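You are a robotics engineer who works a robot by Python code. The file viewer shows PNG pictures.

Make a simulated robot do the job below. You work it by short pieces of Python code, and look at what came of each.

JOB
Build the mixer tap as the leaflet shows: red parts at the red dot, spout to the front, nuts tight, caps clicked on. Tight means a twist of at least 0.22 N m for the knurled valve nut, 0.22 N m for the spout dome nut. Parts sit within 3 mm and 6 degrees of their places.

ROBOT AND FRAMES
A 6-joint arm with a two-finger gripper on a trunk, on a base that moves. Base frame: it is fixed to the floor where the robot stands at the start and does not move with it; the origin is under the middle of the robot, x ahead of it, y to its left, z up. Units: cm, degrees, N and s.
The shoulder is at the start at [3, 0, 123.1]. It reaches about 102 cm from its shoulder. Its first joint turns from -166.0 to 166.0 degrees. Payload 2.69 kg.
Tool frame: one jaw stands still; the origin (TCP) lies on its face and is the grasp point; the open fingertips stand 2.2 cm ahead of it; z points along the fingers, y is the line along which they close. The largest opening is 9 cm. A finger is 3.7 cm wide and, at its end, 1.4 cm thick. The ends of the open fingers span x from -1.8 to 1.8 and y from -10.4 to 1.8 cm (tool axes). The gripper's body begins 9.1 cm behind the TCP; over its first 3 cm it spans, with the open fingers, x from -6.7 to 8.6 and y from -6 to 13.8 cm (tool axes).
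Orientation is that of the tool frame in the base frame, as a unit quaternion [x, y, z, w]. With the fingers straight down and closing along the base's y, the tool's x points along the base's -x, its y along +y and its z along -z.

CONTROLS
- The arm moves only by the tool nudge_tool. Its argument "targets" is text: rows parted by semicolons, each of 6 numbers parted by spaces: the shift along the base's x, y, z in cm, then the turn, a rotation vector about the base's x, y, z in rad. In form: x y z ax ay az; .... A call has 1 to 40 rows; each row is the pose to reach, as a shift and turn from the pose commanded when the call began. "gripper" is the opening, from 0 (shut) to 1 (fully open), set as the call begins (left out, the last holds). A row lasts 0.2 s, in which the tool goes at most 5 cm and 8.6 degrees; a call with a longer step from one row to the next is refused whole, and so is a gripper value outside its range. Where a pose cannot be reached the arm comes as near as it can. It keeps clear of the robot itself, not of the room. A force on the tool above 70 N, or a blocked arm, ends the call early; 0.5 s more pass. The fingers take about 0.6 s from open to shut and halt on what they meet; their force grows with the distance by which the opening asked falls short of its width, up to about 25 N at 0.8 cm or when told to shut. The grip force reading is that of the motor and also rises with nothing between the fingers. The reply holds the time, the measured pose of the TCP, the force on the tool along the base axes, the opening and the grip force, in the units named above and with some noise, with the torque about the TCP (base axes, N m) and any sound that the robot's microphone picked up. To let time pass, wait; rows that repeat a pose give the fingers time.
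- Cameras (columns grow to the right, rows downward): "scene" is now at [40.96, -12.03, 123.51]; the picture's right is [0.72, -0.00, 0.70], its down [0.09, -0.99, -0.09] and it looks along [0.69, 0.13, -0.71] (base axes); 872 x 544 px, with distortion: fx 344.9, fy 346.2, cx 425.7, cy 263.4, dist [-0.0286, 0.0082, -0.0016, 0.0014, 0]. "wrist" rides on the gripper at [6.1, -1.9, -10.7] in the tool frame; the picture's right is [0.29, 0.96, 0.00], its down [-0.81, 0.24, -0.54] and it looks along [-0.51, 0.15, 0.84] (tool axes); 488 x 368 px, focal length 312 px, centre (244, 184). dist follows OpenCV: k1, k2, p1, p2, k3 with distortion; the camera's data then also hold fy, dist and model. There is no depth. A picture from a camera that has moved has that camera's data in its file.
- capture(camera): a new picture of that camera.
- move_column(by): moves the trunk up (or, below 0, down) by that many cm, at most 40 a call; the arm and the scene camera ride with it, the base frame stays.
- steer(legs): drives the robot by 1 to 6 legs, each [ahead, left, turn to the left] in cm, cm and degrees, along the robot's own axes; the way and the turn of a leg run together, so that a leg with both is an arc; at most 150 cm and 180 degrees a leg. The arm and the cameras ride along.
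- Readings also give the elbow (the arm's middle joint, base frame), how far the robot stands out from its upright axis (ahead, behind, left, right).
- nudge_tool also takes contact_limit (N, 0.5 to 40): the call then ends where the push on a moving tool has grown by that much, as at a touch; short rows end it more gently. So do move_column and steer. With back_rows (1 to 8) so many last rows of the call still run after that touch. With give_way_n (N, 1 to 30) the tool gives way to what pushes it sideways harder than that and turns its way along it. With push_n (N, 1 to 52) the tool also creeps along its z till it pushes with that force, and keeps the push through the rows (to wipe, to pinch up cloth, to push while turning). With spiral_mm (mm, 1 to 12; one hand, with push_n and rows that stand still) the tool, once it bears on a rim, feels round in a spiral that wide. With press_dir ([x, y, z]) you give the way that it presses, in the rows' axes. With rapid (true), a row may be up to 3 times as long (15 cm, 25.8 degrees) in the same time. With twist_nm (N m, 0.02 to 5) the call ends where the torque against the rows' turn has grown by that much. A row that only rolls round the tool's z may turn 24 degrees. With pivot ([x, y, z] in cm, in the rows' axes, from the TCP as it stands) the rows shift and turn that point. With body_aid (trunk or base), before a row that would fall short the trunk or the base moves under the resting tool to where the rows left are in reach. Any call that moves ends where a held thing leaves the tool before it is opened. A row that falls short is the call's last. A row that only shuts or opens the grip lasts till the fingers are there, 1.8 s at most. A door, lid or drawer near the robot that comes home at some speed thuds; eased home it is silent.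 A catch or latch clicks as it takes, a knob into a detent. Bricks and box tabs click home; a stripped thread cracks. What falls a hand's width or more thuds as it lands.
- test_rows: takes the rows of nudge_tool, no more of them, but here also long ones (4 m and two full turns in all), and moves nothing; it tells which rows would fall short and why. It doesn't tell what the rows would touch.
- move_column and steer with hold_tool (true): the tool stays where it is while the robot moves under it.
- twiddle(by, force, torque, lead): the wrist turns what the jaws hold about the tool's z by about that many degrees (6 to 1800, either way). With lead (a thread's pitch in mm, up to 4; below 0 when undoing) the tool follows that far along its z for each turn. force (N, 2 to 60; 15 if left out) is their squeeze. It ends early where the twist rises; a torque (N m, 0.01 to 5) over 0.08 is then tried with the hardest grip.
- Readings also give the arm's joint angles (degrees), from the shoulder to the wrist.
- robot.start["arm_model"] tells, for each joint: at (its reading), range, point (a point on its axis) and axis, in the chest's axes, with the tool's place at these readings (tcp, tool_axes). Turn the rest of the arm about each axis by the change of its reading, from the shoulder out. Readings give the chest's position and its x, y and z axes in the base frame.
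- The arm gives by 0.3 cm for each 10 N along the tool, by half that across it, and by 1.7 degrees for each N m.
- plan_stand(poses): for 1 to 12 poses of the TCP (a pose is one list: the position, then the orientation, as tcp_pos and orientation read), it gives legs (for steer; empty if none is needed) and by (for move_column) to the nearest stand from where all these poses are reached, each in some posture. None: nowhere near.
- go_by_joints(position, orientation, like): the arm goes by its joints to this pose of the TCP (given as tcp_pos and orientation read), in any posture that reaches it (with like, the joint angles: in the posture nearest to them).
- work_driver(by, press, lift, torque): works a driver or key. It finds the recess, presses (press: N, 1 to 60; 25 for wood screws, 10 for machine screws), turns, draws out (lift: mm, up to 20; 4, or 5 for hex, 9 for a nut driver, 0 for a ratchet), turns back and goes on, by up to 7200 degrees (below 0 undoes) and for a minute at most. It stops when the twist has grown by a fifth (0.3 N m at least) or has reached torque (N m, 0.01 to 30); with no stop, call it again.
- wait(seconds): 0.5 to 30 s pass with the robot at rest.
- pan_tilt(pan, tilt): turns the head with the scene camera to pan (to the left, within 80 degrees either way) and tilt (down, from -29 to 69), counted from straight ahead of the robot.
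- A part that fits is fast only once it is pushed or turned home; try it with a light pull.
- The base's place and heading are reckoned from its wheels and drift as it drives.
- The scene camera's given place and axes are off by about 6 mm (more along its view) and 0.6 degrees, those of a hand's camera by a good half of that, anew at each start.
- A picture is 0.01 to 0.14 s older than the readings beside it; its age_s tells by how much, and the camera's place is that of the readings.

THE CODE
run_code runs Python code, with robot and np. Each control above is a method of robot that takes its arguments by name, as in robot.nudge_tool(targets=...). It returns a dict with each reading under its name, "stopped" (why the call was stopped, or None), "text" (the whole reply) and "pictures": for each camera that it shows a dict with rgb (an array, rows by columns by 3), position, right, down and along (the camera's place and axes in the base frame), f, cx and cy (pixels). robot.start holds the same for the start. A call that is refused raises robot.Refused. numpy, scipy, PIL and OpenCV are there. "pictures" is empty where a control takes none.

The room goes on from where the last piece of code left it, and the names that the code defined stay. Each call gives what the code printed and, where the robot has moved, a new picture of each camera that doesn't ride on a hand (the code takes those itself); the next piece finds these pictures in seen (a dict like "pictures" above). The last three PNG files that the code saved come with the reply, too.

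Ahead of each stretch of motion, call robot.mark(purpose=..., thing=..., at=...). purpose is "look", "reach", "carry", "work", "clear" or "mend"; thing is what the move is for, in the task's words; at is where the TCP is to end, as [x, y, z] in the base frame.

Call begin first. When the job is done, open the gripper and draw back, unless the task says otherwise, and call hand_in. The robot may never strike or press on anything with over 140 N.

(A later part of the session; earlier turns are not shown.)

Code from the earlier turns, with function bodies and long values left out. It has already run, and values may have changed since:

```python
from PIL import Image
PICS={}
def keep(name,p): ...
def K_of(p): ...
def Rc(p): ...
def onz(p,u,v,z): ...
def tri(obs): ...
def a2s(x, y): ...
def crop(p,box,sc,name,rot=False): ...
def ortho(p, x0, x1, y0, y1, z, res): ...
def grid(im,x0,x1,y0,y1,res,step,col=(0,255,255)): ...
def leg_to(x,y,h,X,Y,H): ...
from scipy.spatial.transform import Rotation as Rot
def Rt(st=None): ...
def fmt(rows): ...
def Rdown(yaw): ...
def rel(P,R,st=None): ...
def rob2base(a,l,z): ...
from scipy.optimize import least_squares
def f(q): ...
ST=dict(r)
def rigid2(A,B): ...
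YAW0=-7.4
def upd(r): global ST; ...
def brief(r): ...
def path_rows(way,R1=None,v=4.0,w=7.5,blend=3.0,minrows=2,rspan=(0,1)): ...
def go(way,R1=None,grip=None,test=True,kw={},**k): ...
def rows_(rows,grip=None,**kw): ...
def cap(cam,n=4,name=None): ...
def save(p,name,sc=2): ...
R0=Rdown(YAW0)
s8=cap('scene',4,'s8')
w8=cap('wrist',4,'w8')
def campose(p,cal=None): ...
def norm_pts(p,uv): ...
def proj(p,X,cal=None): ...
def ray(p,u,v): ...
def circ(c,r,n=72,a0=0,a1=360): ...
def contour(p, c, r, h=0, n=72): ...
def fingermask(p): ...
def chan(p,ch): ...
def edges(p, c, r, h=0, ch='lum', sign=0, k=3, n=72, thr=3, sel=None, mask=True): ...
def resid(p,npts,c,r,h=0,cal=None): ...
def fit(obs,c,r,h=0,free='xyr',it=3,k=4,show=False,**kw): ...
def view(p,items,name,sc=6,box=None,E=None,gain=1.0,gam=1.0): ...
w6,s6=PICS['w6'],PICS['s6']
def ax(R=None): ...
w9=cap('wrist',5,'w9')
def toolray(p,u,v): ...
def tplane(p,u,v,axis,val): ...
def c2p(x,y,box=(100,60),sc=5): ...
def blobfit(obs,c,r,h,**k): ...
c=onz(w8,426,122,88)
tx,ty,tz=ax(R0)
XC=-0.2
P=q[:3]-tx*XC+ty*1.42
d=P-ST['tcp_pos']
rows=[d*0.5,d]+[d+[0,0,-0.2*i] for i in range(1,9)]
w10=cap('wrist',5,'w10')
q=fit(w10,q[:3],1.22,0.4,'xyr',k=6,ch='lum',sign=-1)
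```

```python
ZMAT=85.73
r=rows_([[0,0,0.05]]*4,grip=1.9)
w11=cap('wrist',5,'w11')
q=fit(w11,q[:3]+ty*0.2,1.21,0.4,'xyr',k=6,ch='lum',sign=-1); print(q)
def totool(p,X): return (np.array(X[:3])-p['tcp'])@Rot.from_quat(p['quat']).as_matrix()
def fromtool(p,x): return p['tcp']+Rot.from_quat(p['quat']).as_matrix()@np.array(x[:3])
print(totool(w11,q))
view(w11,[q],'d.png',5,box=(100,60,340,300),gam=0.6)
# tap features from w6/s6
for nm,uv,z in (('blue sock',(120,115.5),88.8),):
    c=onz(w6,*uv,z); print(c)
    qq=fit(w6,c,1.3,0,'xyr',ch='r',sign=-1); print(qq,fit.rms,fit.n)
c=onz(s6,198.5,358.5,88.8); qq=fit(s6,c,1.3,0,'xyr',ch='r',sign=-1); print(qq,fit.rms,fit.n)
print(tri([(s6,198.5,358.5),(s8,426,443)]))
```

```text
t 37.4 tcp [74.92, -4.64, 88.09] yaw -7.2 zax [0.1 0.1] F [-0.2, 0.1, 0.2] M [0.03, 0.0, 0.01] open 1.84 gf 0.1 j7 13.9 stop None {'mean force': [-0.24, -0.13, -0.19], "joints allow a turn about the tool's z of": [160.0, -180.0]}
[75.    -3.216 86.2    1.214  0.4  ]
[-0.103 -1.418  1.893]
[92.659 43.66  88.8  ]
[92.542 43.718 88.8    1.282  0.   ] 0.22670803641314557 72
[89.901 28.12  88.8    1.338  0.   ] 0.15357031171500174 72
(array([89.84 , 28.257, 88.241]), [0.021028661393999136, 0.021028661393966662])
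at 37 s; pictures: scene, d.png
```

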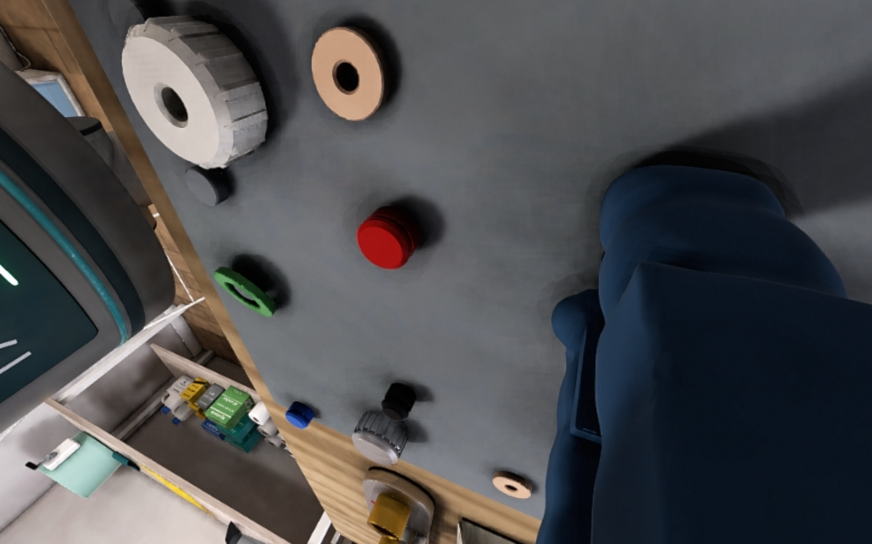

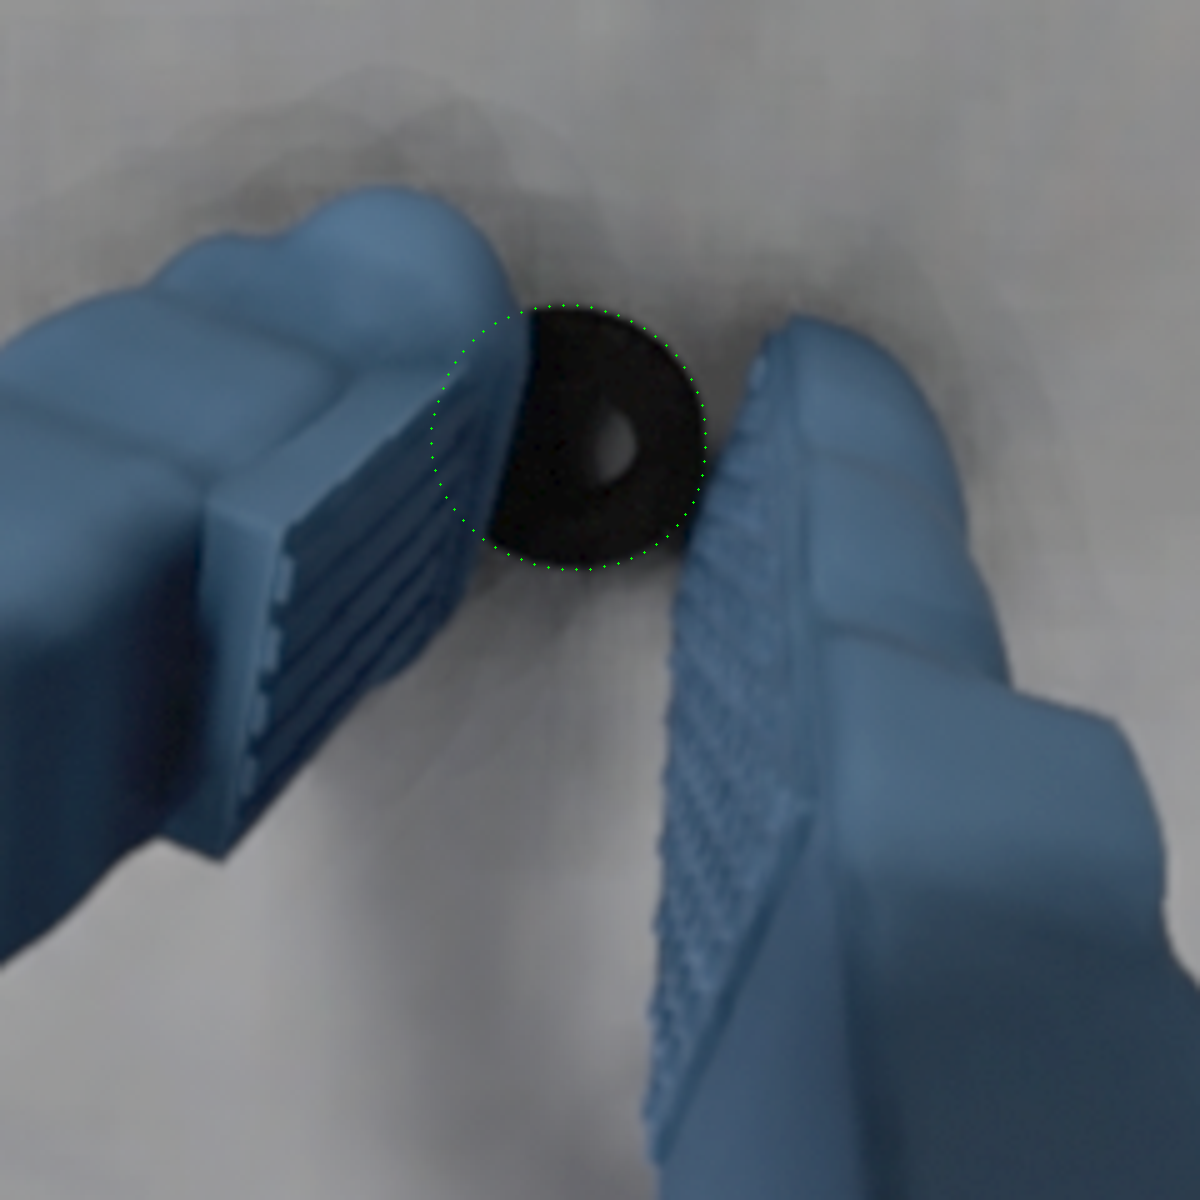

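```python
s11=cap('scene',6,'s11')
w11=cap('wrist',10,'w11')
def enh(p,box,sc,name,gam=0.6,lo=0.0,hi=1.0):
    a=np.clip(((p['rgb']/255.)-lo)/(hi-lo),0,1)**gam
    im=Image.fromarray((a*255).astype(np.uint8)).crop(box); im=im.resize((im.width*sc,im.height*sc),Image.BICUBIC)
    if name: im.save(name)
    return im
enh(w11,(120,85,280,245),8,'c.png',0.7,0.02,0.45)
enh(s11,(520,260,660,470),6,'d.png',0.6,0.0,0.4)
```

```text
at 37 s; pictures: c.png, d.png
```

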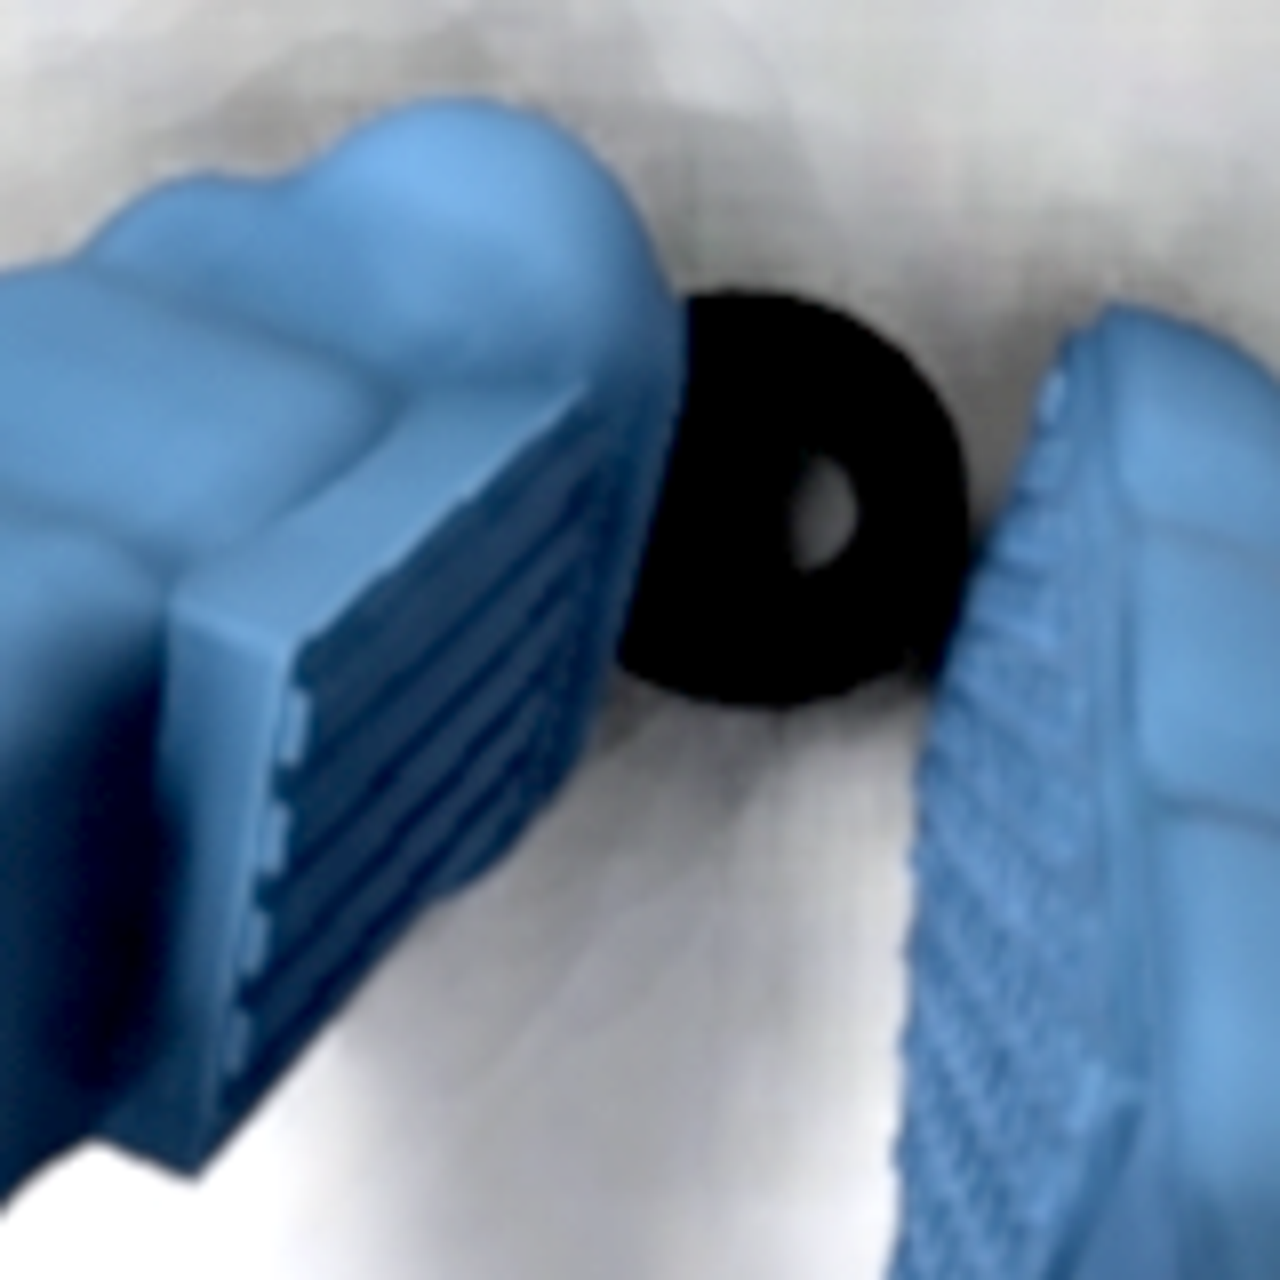

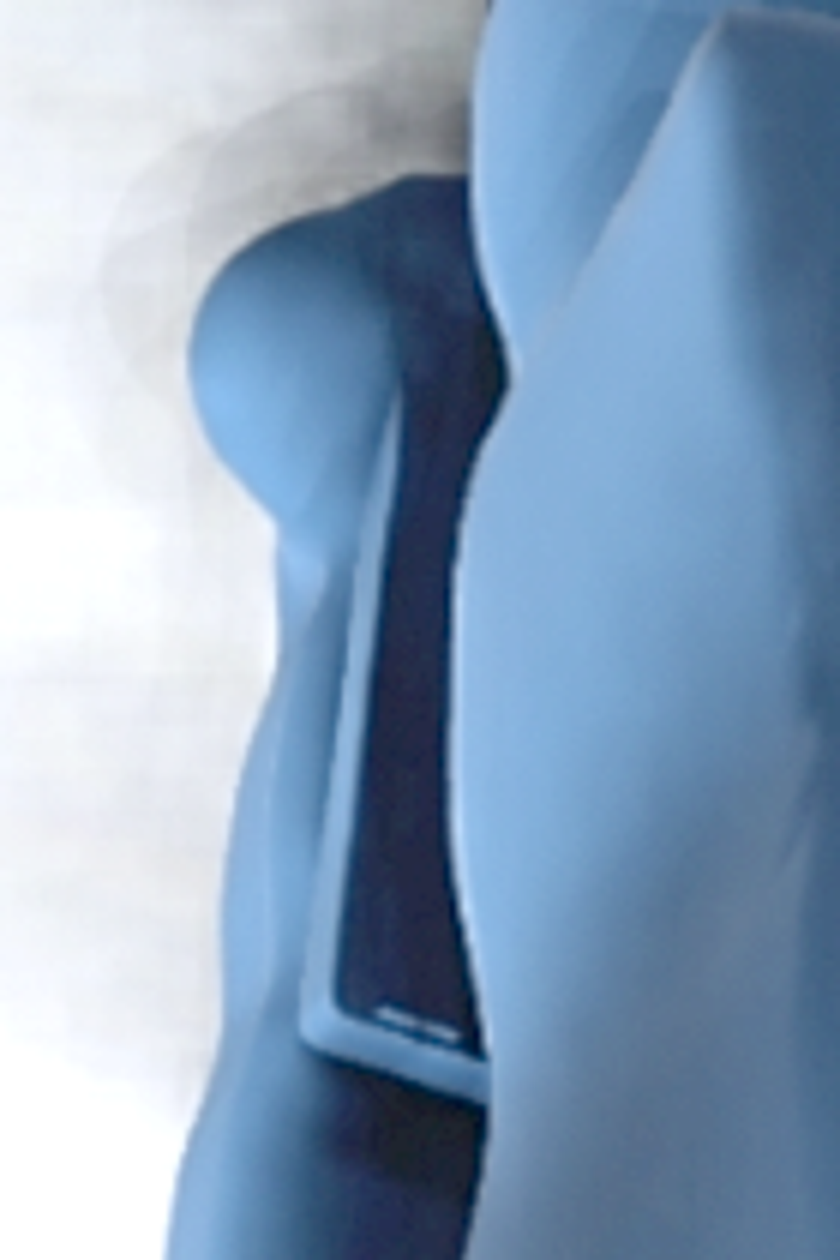

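```python
def sym(p,near,far,xc=-0.2):
    def f(v):
        out=[]
        for uv,s in ((near,1),(far,-1)):
            out+=list(proj(p,fromtool(p,[xc+s*v[0],v[1],v[2]]))[0]-uv)
        return out
    s=least_squares(f,[1.5,-2,0]); return s.x,np.round(s.fun,1)
b=(120,85)
print('back 1.84',sym(w11,c2p(290,640,b,8),c2p(195,1178,b,8)))
print('front 1.84',sym(w11,c2p(588,382,b,8),c2p(520,810,b,8)))
print('tipedge 1.84',sym(w11,c2p(685,320,b,8),c2p(580,750,b,8)))
print('back 3.36',sym(w9,c2p(138,475),c2p(100,810)))
print('tipedge 3.36',sym(w9,c2p(346,270),c2p(305,535)))
print('fixed tip',sym(w9,c2p(770,335),c2p(672,605)))
print('fixed back',sym(w9,c2p(790,800),c2p(645,1115)))
# scene camera calibration against wrist, on small features
w8,s8,w9,s9=[PICS[k] for k in ('w8','s8','w9','s9')]
def ttri(obs):
    A=np.zeros((3,3));bb=np.zeros(3);rs=[]
    for p,u,v in obs:
        o,w=toolray(p,u,v);Mx=np.eye(3)-np.outer(w,w);A+=Mx;bb+=Mx@o;rs.append((o,Mx))
    X=np.linalg.solve(A,bb); return X,[float(np.linalg.norm(Mx@(X-o))) for o,Mx in rs]
sb=(520,260)
print('pad back near',ttri([(w11,*c2p(290,640,b,8)),(s11,*c2p(335,1010,sb,6))]))
print('pad front near',ttri([(w11,*c2p(588,382,b,8)),(s11,*c2p(402,385,sb,6))]))
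print('bulb',ttri([(w11,*c2p(465,260,b,8)),(s11,*c2p(320,350,sb,6))]))
```

```text
back 1.84 (array([ 1.363, -3.098, -2.538]), array([-0.2, -0. ,  0.3,  0. ]))
front 1.84 (array([ 1.259, -2.32 ,  0.592]), array([ 1.7,  0.4, -1.9, -0.4]))
tipedge 1.84 (array([ 1.343, -2.018,  1.447]), array([ 0.1,  0. , -0.1, -0. ]))
back 3.36 (array([ 1.316, -3.967, -2.497]), array([ 0.,  0., -0., -0.]))
tipedge 3.36 (array([ 1.272, -3.518,  1.465]), array([ 0.6,  0.1, -0.7, -0.1]))
fixed tip (array([ 1.462, -0.021,  2.18 ]), array([-0.6, -0.2,  0.7,  0.2]))
fixed back (array([ 1.334, -0.043, -4.109]), array([-1.2, -0.5,  1.4,  0.6]))
pad back near (array([ 1.524, -3.01 , -2.91 ]), [0.11120597493021253, 0.11120597493021203])
pad front near (array([ 1.529, -2.319, -0.094]), [0.14901318299702437, 0.14901318299702515])
bulb (array([ 1.706, -3.002,  0.672]), [0.23557273297822034, 0.23557273297821996])
at 37 s; pictures: none, as the robot has not moved
```

```python
def Rtl(yaw,th,ph=0): # th: lean that lowers the moving jaw; ph: lean about the closing axis
    return Rdown(yaw)*Rot.from_rotvec([0,np.radians(ph),0])*Rot.from_rotvec([-np.radians(th),0,0])
def tcp_for(R,xt,X): return np.array(X[:3],float)-R.apply(xt)
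def touch(dz,step=0.12,lim=3,pre=None,**kw):
    rows=[] if pre is None else [list(x) for x in pre]
    base=np.array(rows[-1]) if rows else np.zeros(6); base=np.r_[base,np.zeros(6-len(base))]
    n=int(np.ceil(dz/step))
    rows+=[list(base+np.array([0,0,-dz*(i+1)/n,0,0,0])) for i in range(n)]
    return rows_(rows,contact_limit=lim,**kw)
seal=np.array([74.93,-3.15,86.15])
R1=Rtl(YAW0,10)
P=tcp_for(R1,[XC,0,2.2],[*(seal+ty*1.35)[:2],ZMAT+0.7])
robot.mark(purpose='mend',thing='black seal',at=list(P-[0,0,0.6]))
go([P],R1,grip=2.9,minrows=4,rspan=(0.3,1))
w12=cap('wrist',5,'w12')
q=fit(w12,[*seal[:2],86.2],1.21,0.4,'xyr',k=6,ch='lum',sign=-1); print(q,totool(w12,q))
view(w12,[q],'d.png',5,box=(100,60,340,300),gam=0.6)
```

```text
t 38.7 tcp [75.14, -4.1, 88.5] yaw -7.5 zax [-1.6 -9.7] F [0.1, 0.9, 0.4] M [0.03, -0.01, 0.01] open 2.83 gf 0.0 j7 -13.6 stop None {"joints allow a turn about the tool's z of": [180.0, -160.0]}
[74.835 -3.108 86.2    1.22   0.4  ] [-0.421 -1.326  2.105]
at 39 s; pictures: scene, d.png
```

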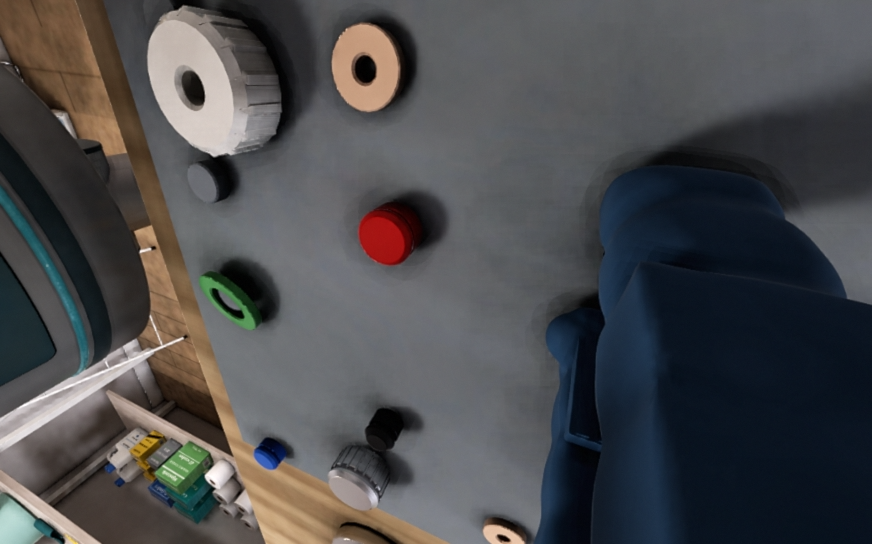

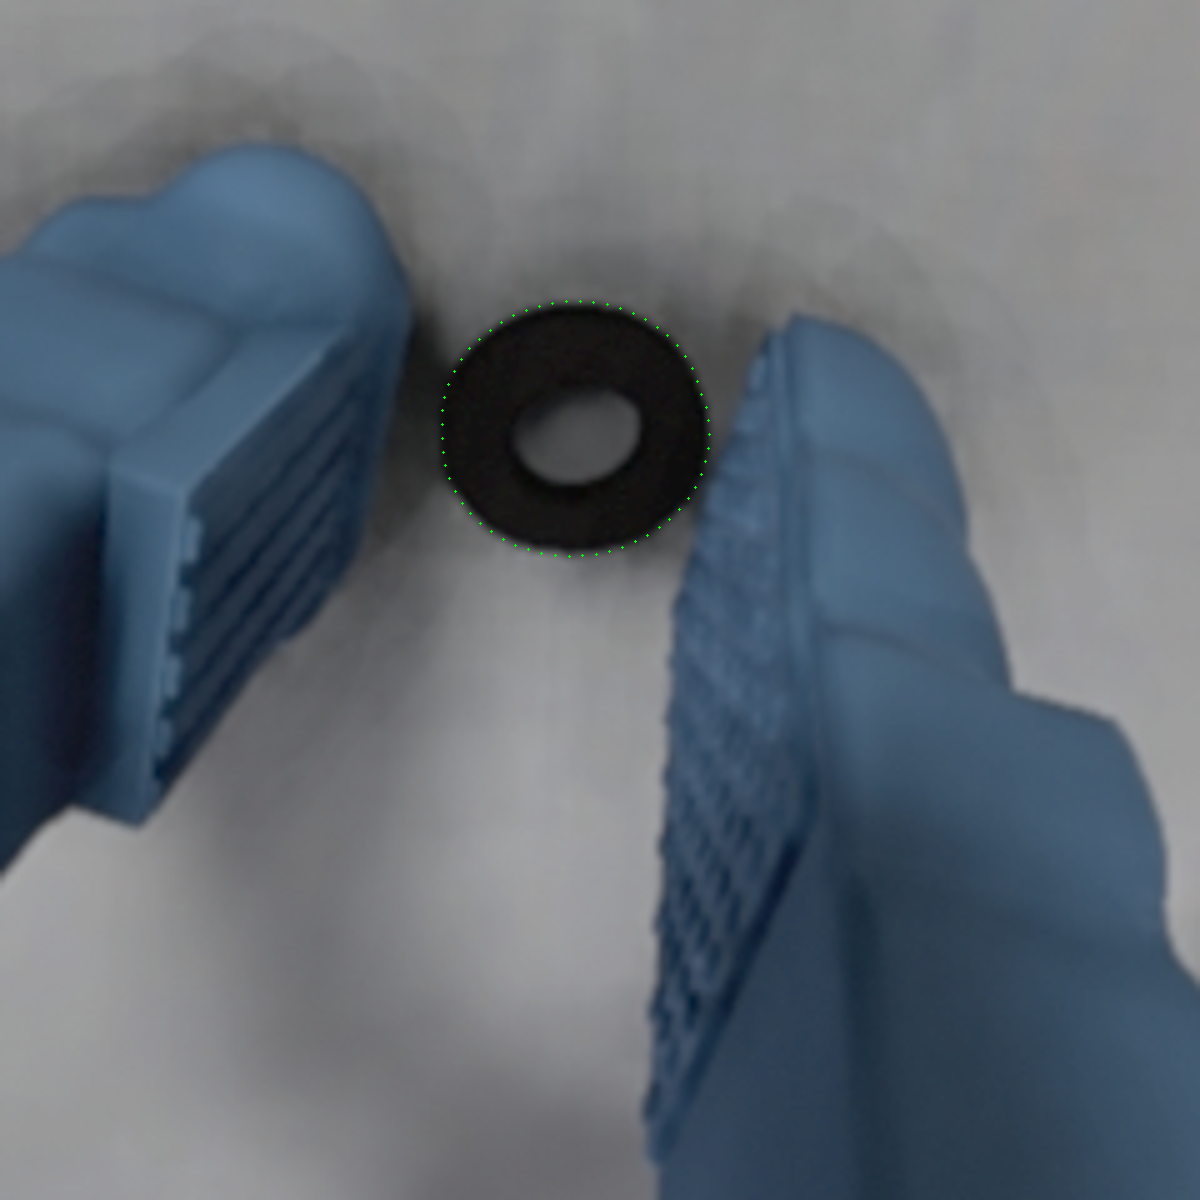

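```python
r=touch(1.0,0.07,2.5,pre=[list(-tx*0.15)])
w13=cap('wrist',5,'w13')
q=fit(w13,[*seal[:2],86.2],1.21,0.4,'xyr',k=6,ch='lum',sign=-1); print(q,totool(w13,q))
print('fixed tip z',fromtool(w13,[XC,0,2.2]))
view(w13,[q],'d.png',5,box=(100,60,340,300),gam=0.6)
```

```text
t 41.4 tcp [74.88, -4.05, 88.04] yaw -7.4 zax [-1.5 -9.5] F [0.1, 0.3, 1.1] M [0.03, -0.03, 0.04] open 2.83 gf 0.2 j7 -13.2 stop stopped in row 11: the force on the tool changed by as much as was asked; the commanded pose now lies on the row's line, as far along as the tool got {"joints allow a turn about the tool's z of": [180.0, -160.0], 'stopped in row 11': "the force on the tool changed by as much as was asked; the commanded pose now lies on the row's line, as far along as the tool got"}
[74.988 -3.031 86.2    1.207  0.4  ] [-0.014 -1.319  1.642]
fixed tip z [74.623 -4.39  85.872]
at 41 s; pictures: scene, d.png
```

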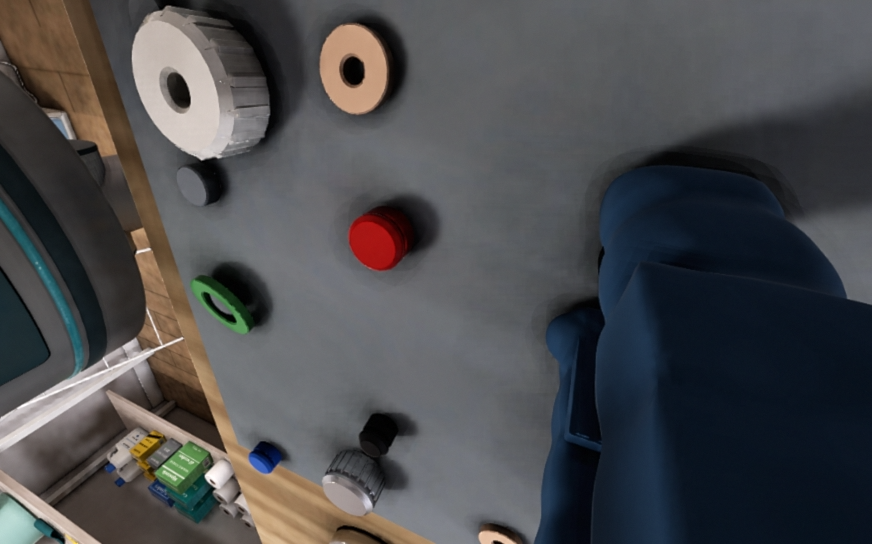

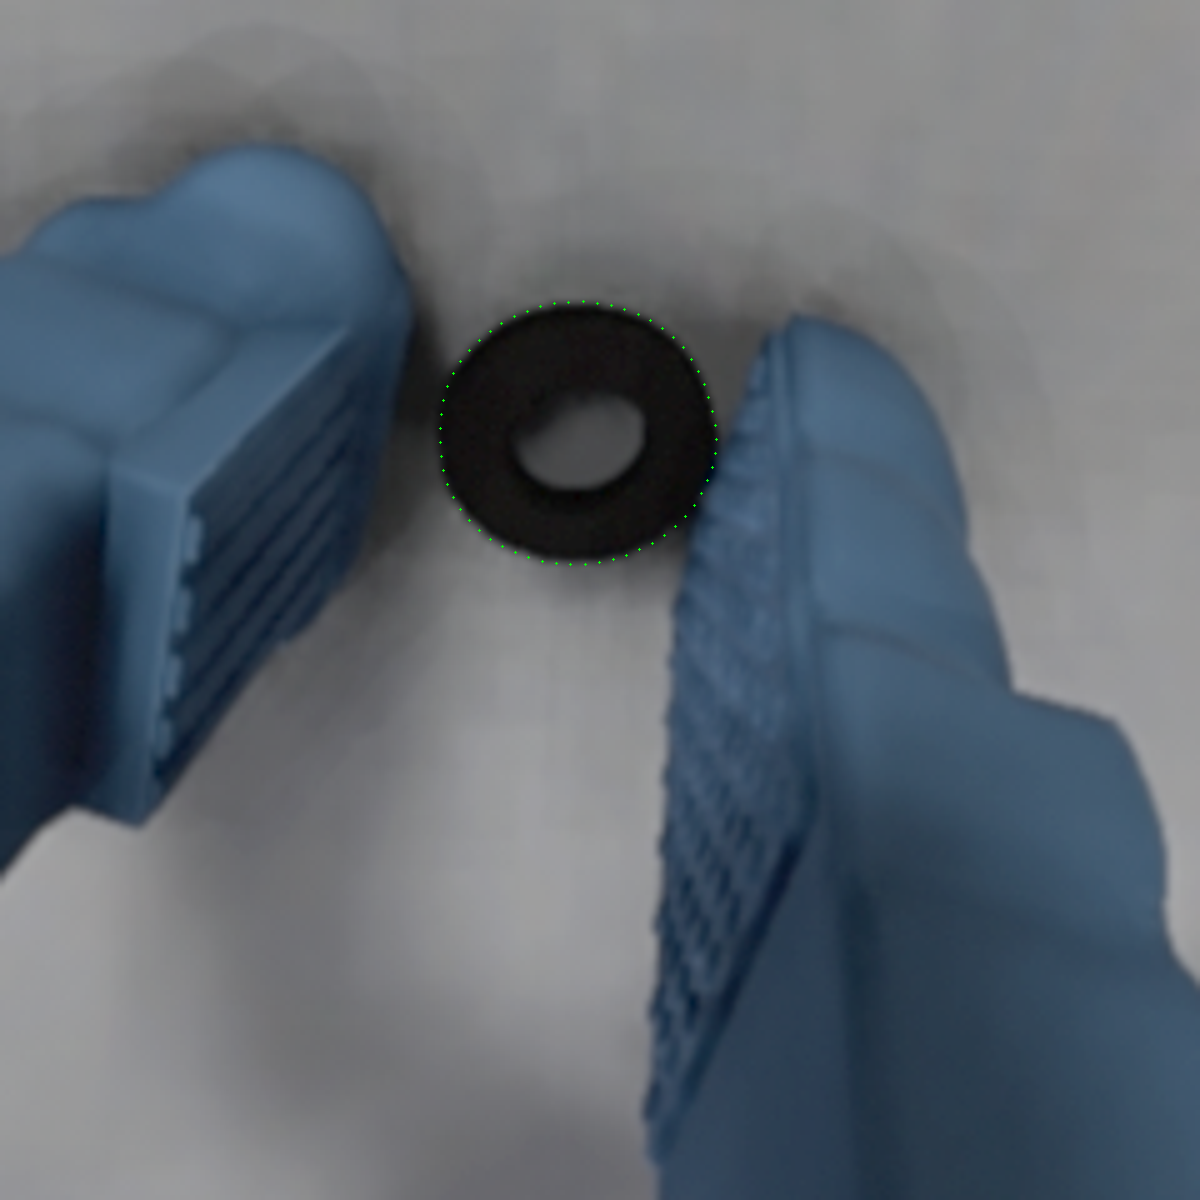

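```python
r=rows_([[0,0,0]]*3,grip=1.8)
w14=cap('wrist',5,'w14')
q=fit(w14,[*seal[:2],86.2],1.21,0.4,'xyr',k=6,ch='lum',sign=-1); print(q,totool(w14,q))
view(w14,[q],'d.png',5,box=(100,60,340,300),gam=0.6)
```

```text
t 42.4 tcp [74.98, -3.95, 88.15] yaw -7.5 zax [-1.4 -9.9] F [0.9, 1.5, 3.4] M [0.06, -0.02, -0.01] open 1.76 gf 0.0 j7 -14.2 stop None {'mean force': [0.48, 0.45, 2.34], "joints allow a turn about the tool's z of": [180.0, -160.0]}
[74.916 -2.981 86.2    1.202  0.4  ] [-0.185 -1.277  1.755]
at 42 s; pictures: scene, d.png
```

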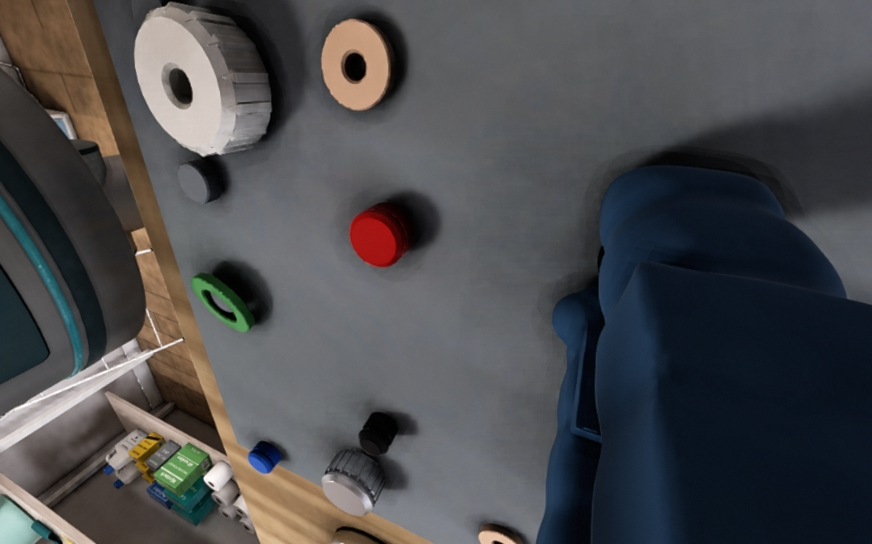

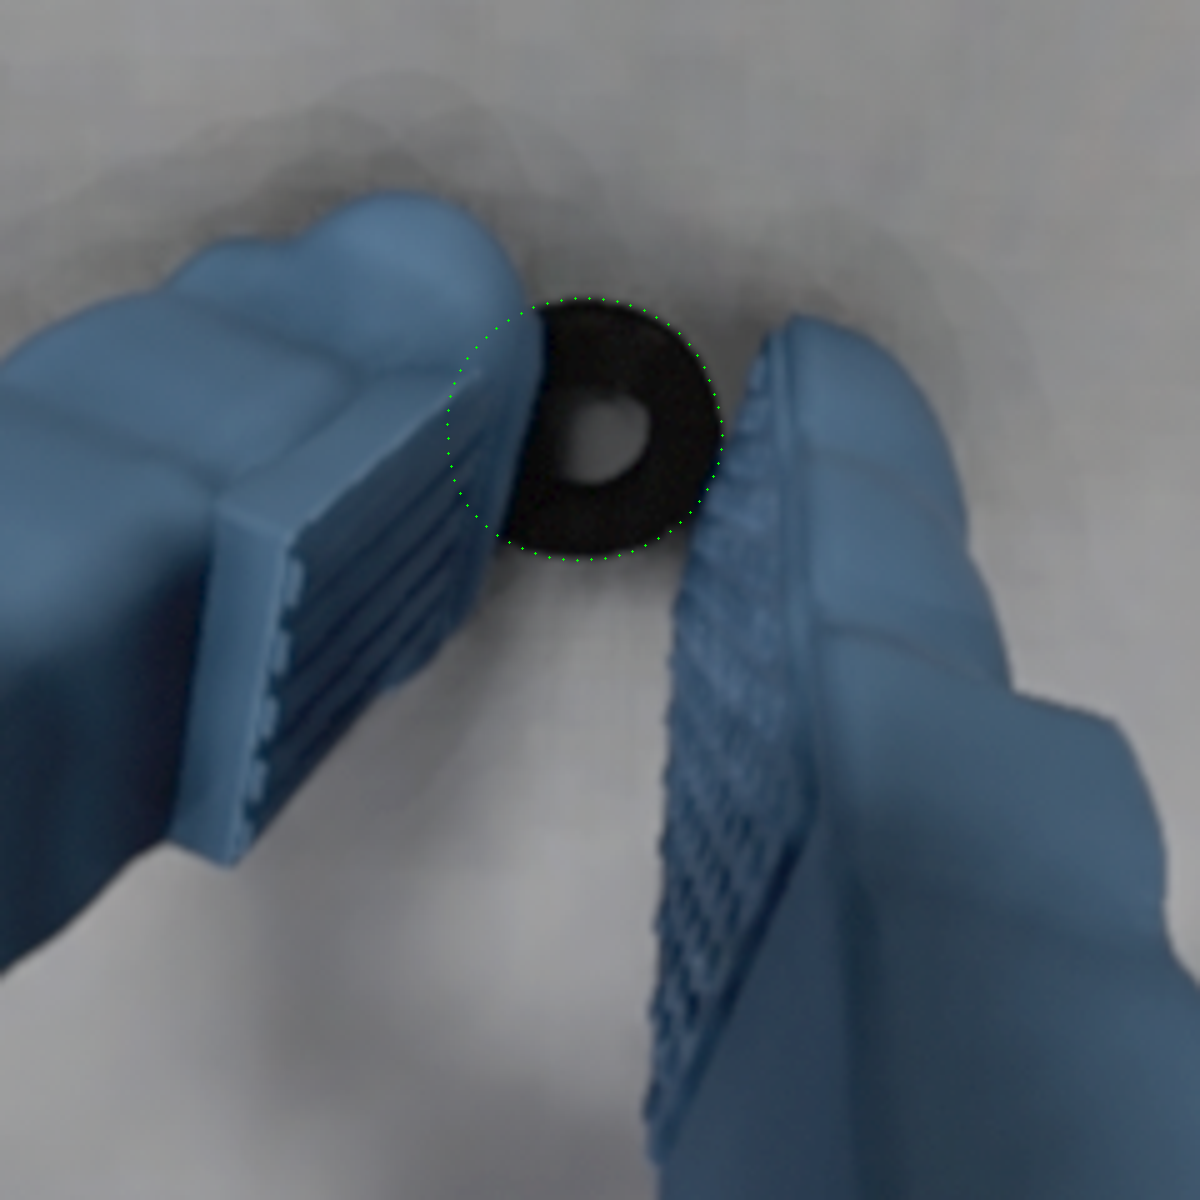

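```python
s14=cap('scene',8,'s14')
a=enh(s14,(300,5,420,125),7,None,0.8); b_=enh(s14,(160,140,280,350),4,None,0.8)
im=Image.new('RGB',(840+480,840)); im.paste(a,(0,0)); im.paste(b_,(840,0)); im.save('c.png')
a=enh(s14,(470,500,550,544),10,None,0.8); b_=enh(s9,(480,420,560,490),10,None,0.8); c_=enh(s9,(260,350,400,460),7,None,0.8)
im=Image.new('RGB',(1800,1140)); im.paste(a,(0,0)); im.paste(b_,(0,440)); im.paste(c_,(810,0)); im.save('d.png')
for p,uv in ((s14,(355,65)),(s11,(347,73)),(s9,(377,61))):
    c=onz(p,*uv,86.1); q=fit(p,c,1.2,0.25,'xyrh',ch='rb',sign=1); print(q,fit.rms,fit.n)
q=fit([s8,s9,s11,s14],c,1.2,0.25,'xyzrh',ch='rb',sign=1,k=6); print(q,fit.rms,fit.n)
```

```text
[84.423 -8.997 86.1    1.238  0.   ] 0.15710560693289394 72
[84.454 -8.967 86.1    1.238 -0.   ] 0.22411619403345787 72
[84.471 -8.979 86.1    1.243 -0.   ] 0.14006648674780267 72
[84.399 -8.982 86.175  1.231 -0.   ] 0.554758024794126 277
at 42 s; pictures: c.png, d.png
```

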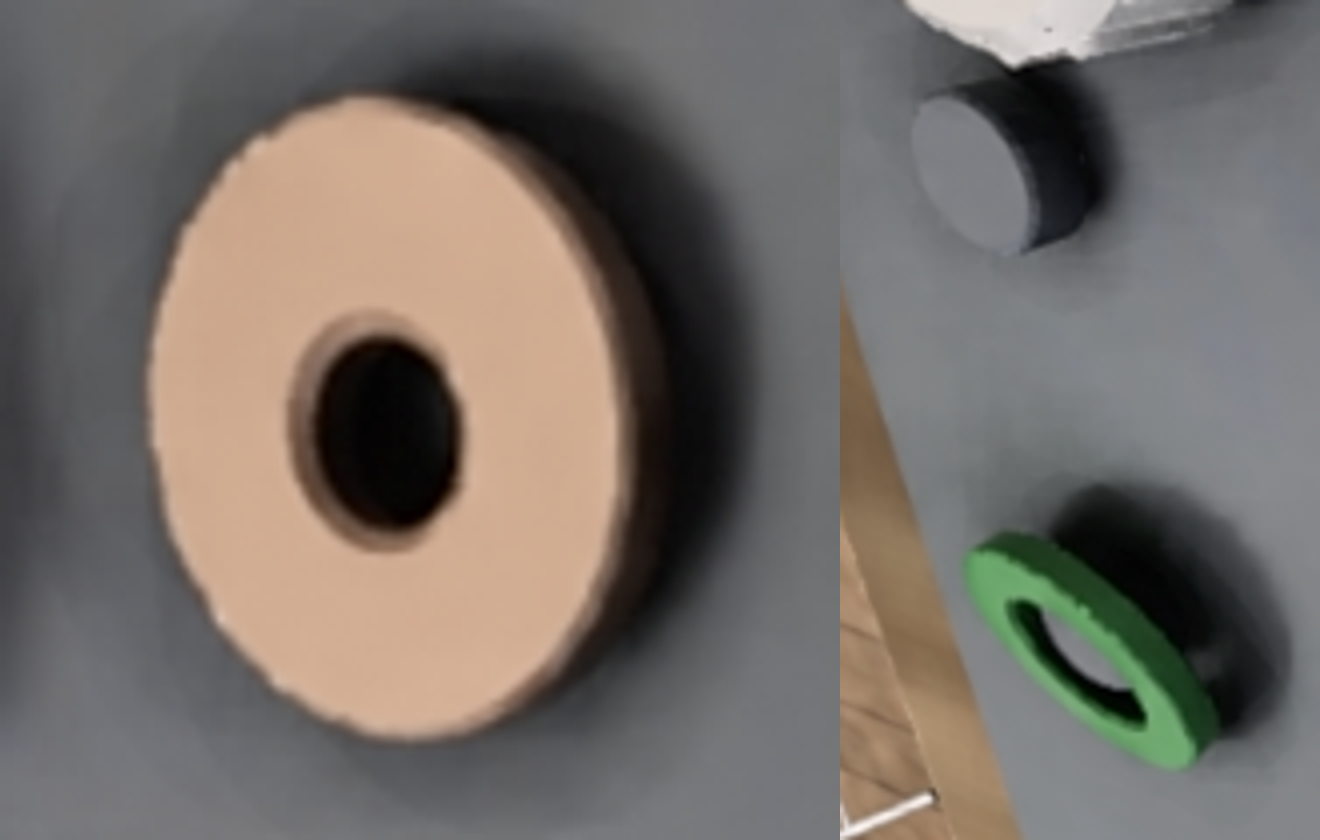

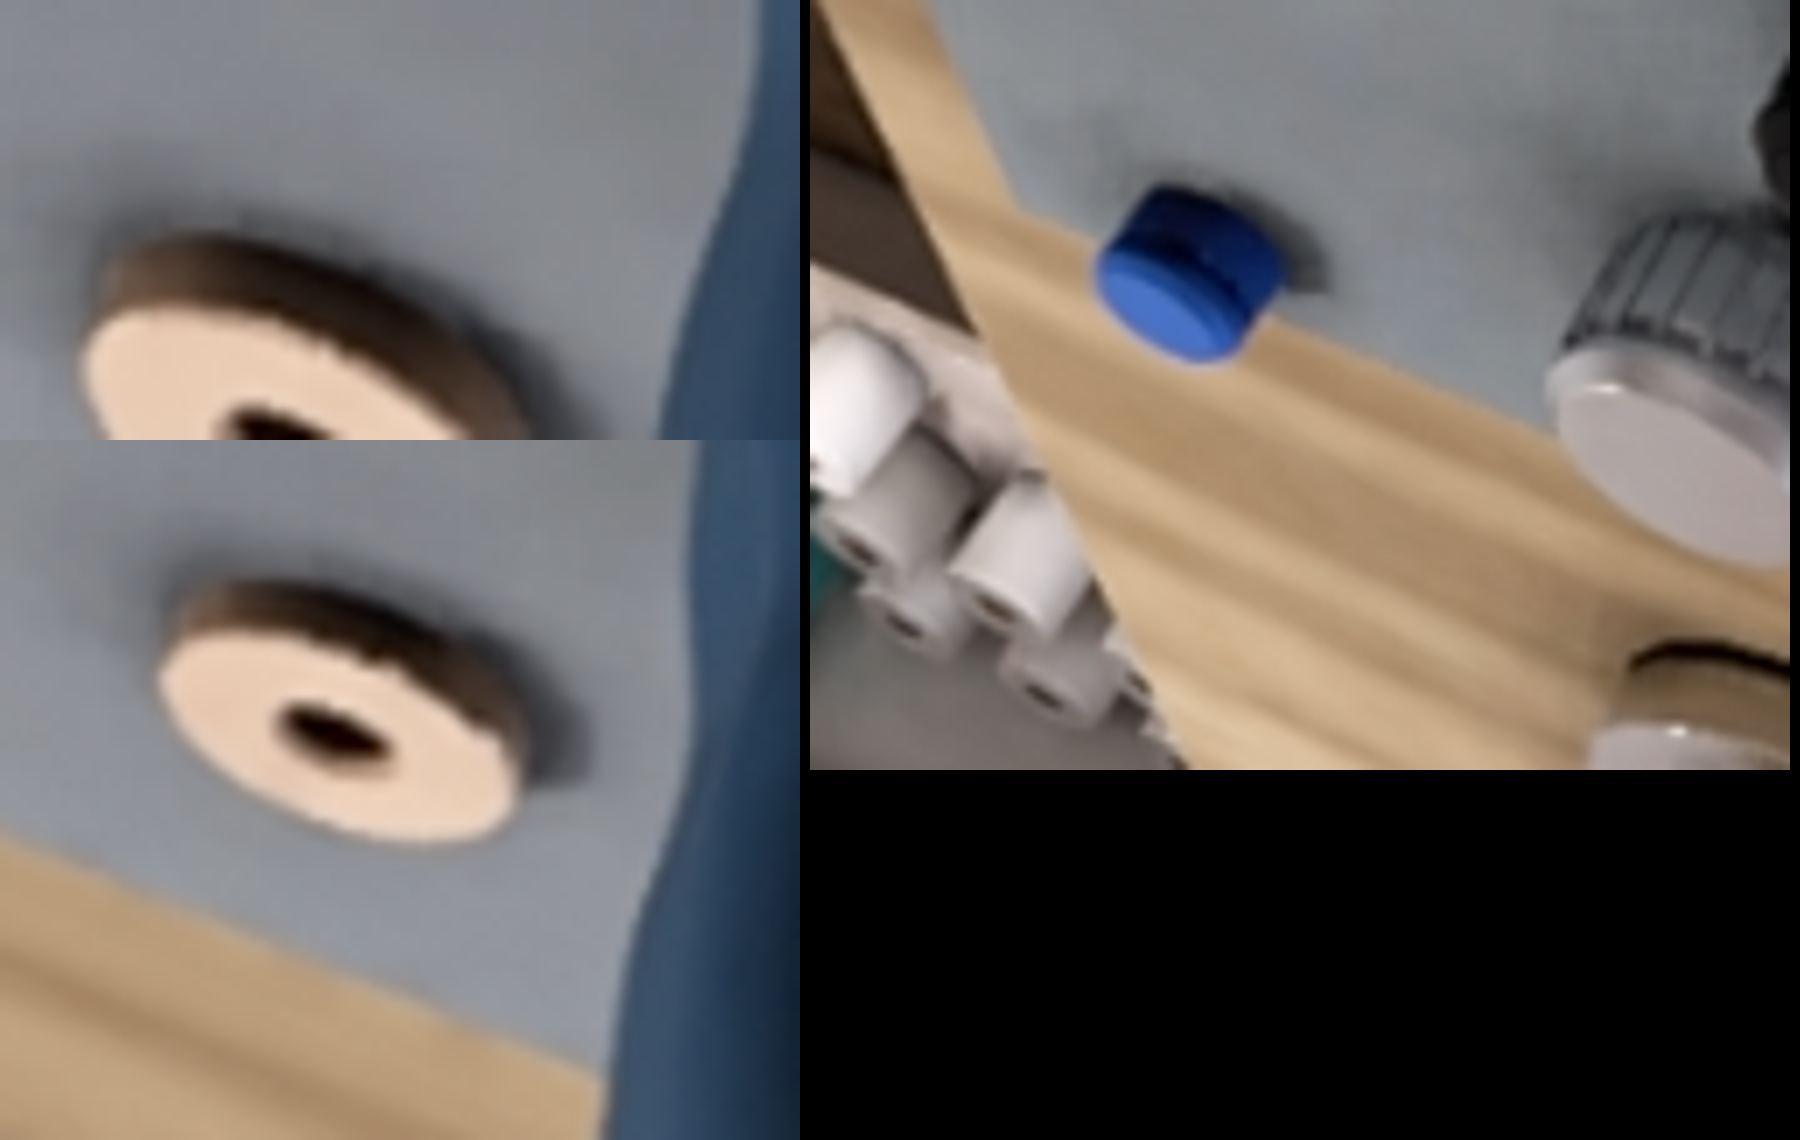

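```python
R1=Rtl(YAW0,8)
tip=fromtool(w14,[XC,0,2.2])
P=tcp_for(R1,[XC,0,2.2],tip+np.array([0,0,0.25])+ty*0.08)
robot.mark(purpose='mend',thing='black seal',at=list(P-[0,0,0.5]))
d=np.array(rel(P,R1))
rows=[[0,0,0.3,0,0,0],[0,0,0.3,0,0,0],d]
rows_(rows,grip=2.75)
r=touch(0.9,0.07,6)
w15=cap('wrist',5,'w15')
q=fit(w15,[*seal[:2],86.2],1.21,0.4,'xyr',k=6,ch='lum',sign=-1); print(q,totool(w15,q))
print('fixed tip z',fromtool(w15,[XC,0,2.2]))
view(w15,[q],'d.png',5,box=(100,60,340,300),gam=0.6)
```

```text
t 43.5 tcp [74.89, -4.34, 88.46] yaw -7.4 zax [-1.2 -7.9] F [0.1, -0.2, 0.0] M [-0.02, -0.03, -0.02] open 2.78 gf 0.0 j7 -7.9 stop None {"joints allow a turn about the tool's z of": [180.0, -160.0]}
t 45.9 tcp [74.85, -4.17, 87.99] yaw -7.4 zax [-1.2 -7.9] F [-0.2, -0.3, 0.9] M [0.06, 0.0, 0.02] open 2.78 gf 0.3 j7 -8.1 stop stopped in row 10: the force on the tool changed by as much as was asked; the commanded pose now lies on the row's line, as far along as the tool got {"joints allow a turn about the tool's z of": [180.0, -160.0], 'stopped in row 10': "the force on the tool changed by as much as was asked; the commanded pose now lies on the row's line, as far along as the tool got"}
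[75.101 -2.967 86.2    1.198  0.4  ] [ 0.1   -1.464  1.6  ]
fixed tip z [74.606 -4.449 85.812]
at 46 s; pictures: scene, d.png
```

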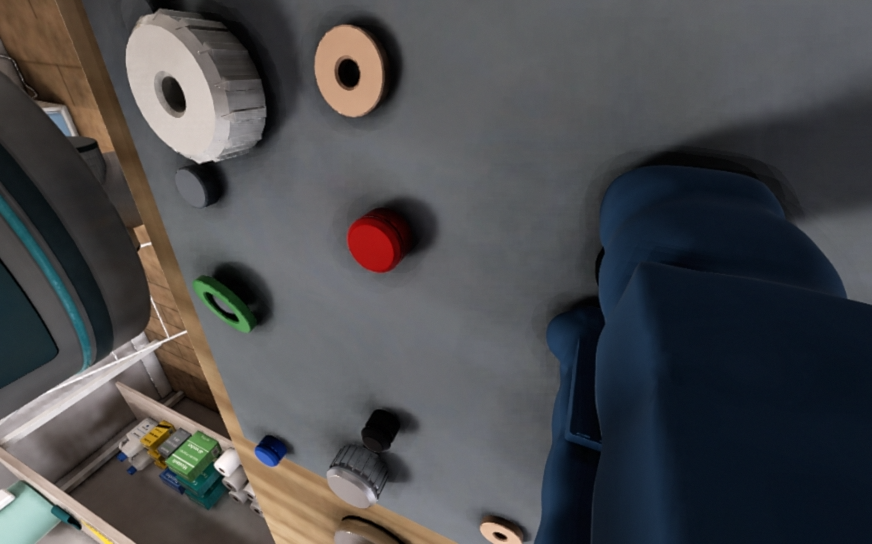

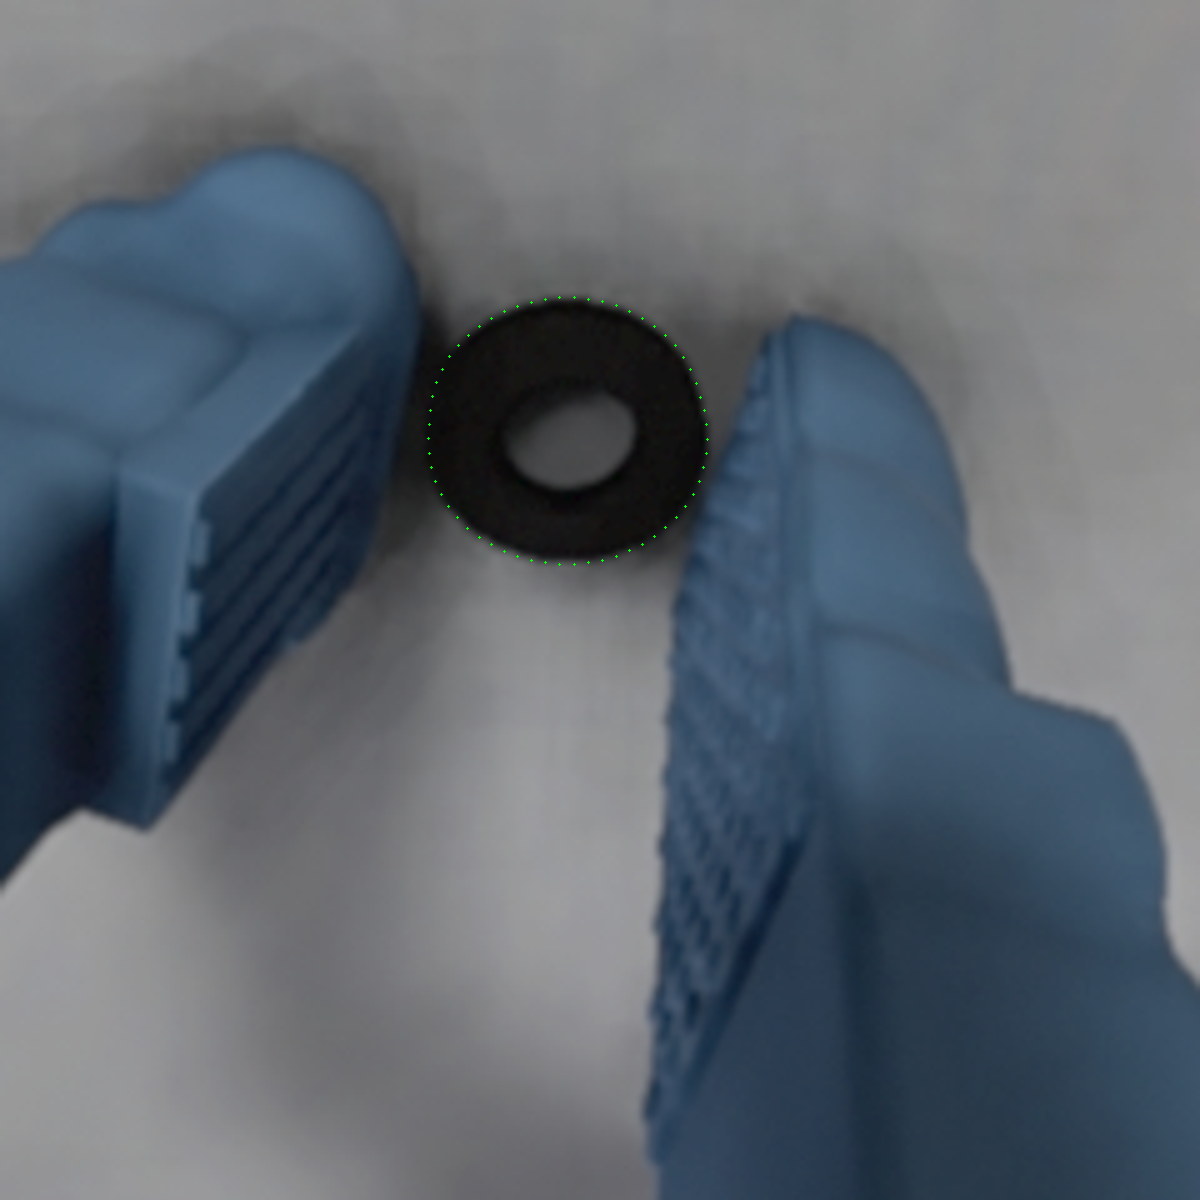

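```python
r=rows_([[0,0,-0.15],[0,0,-0.27],[0,0,-0.27],[0,0,-0.27]])
w16=cap('wrist',5,'w16')
q=fit(w16,[*seal[:2],86.2],1.21,0.4,'xyr',k=6,ch='lum',sign=-1); print(q,totool(w16,q))
print('M in tool',np.array(r['moment'])@Rt().as_matrix())
r=rows_([[0,0,0]]*3,grip=2.1)
w17=cap('wrist',5,'w17')
q=fit(w17,[*seal[:2],86.2],1.21,0.4,'xyr',k=6,ch='lum',sign=-1); print(q,totool(w17,q))
print('M in tool',np.array(r['moment'])@Rt().as_matrix())
view(w17,[q],'d.png',5,box=(100,60,340,300),gam=0.6)
```

```text
t 46.7 tcp [74.85, -4.17, 87.99] yaw -7.4 zax [-1.1 -7.8] F [0.7, 1.0, 5.4] M [0.04, -0.09, 0.0] open 2.78 gf 0.6 j7 -7.9 stop None {'mean force': [0.44, 1.06, 5.73], "joints allow a turn about the tool's z of": [180.0, -160.0]}
[75.09  -2.96  86.2    1.197  0.4  ] [ 0.085 -1.466  1.603]
M in tool [0.051 0.083 0.012]
t 47.7 tcp [74.85, -4.17, 87.99] yaw -7.5 zax [-1.  -7.8] F [1.5, 0.4, 6.7] M [0.0, 0.0, -0.01] open 2.14 gf 3.5 j7 -7.7 stop None {'mean force': [0.39, 1.13, 5.85], "joints allow a turn about the tool's z of": [180.0, -160.0]}
[74.988 -3.183 86.2    1.211  0.4  ] [ 0.007 -1.234  1.636]
M in tool [-0.    -0.001  0.01 ]
at 48 s; pictures: scene, d.png
```

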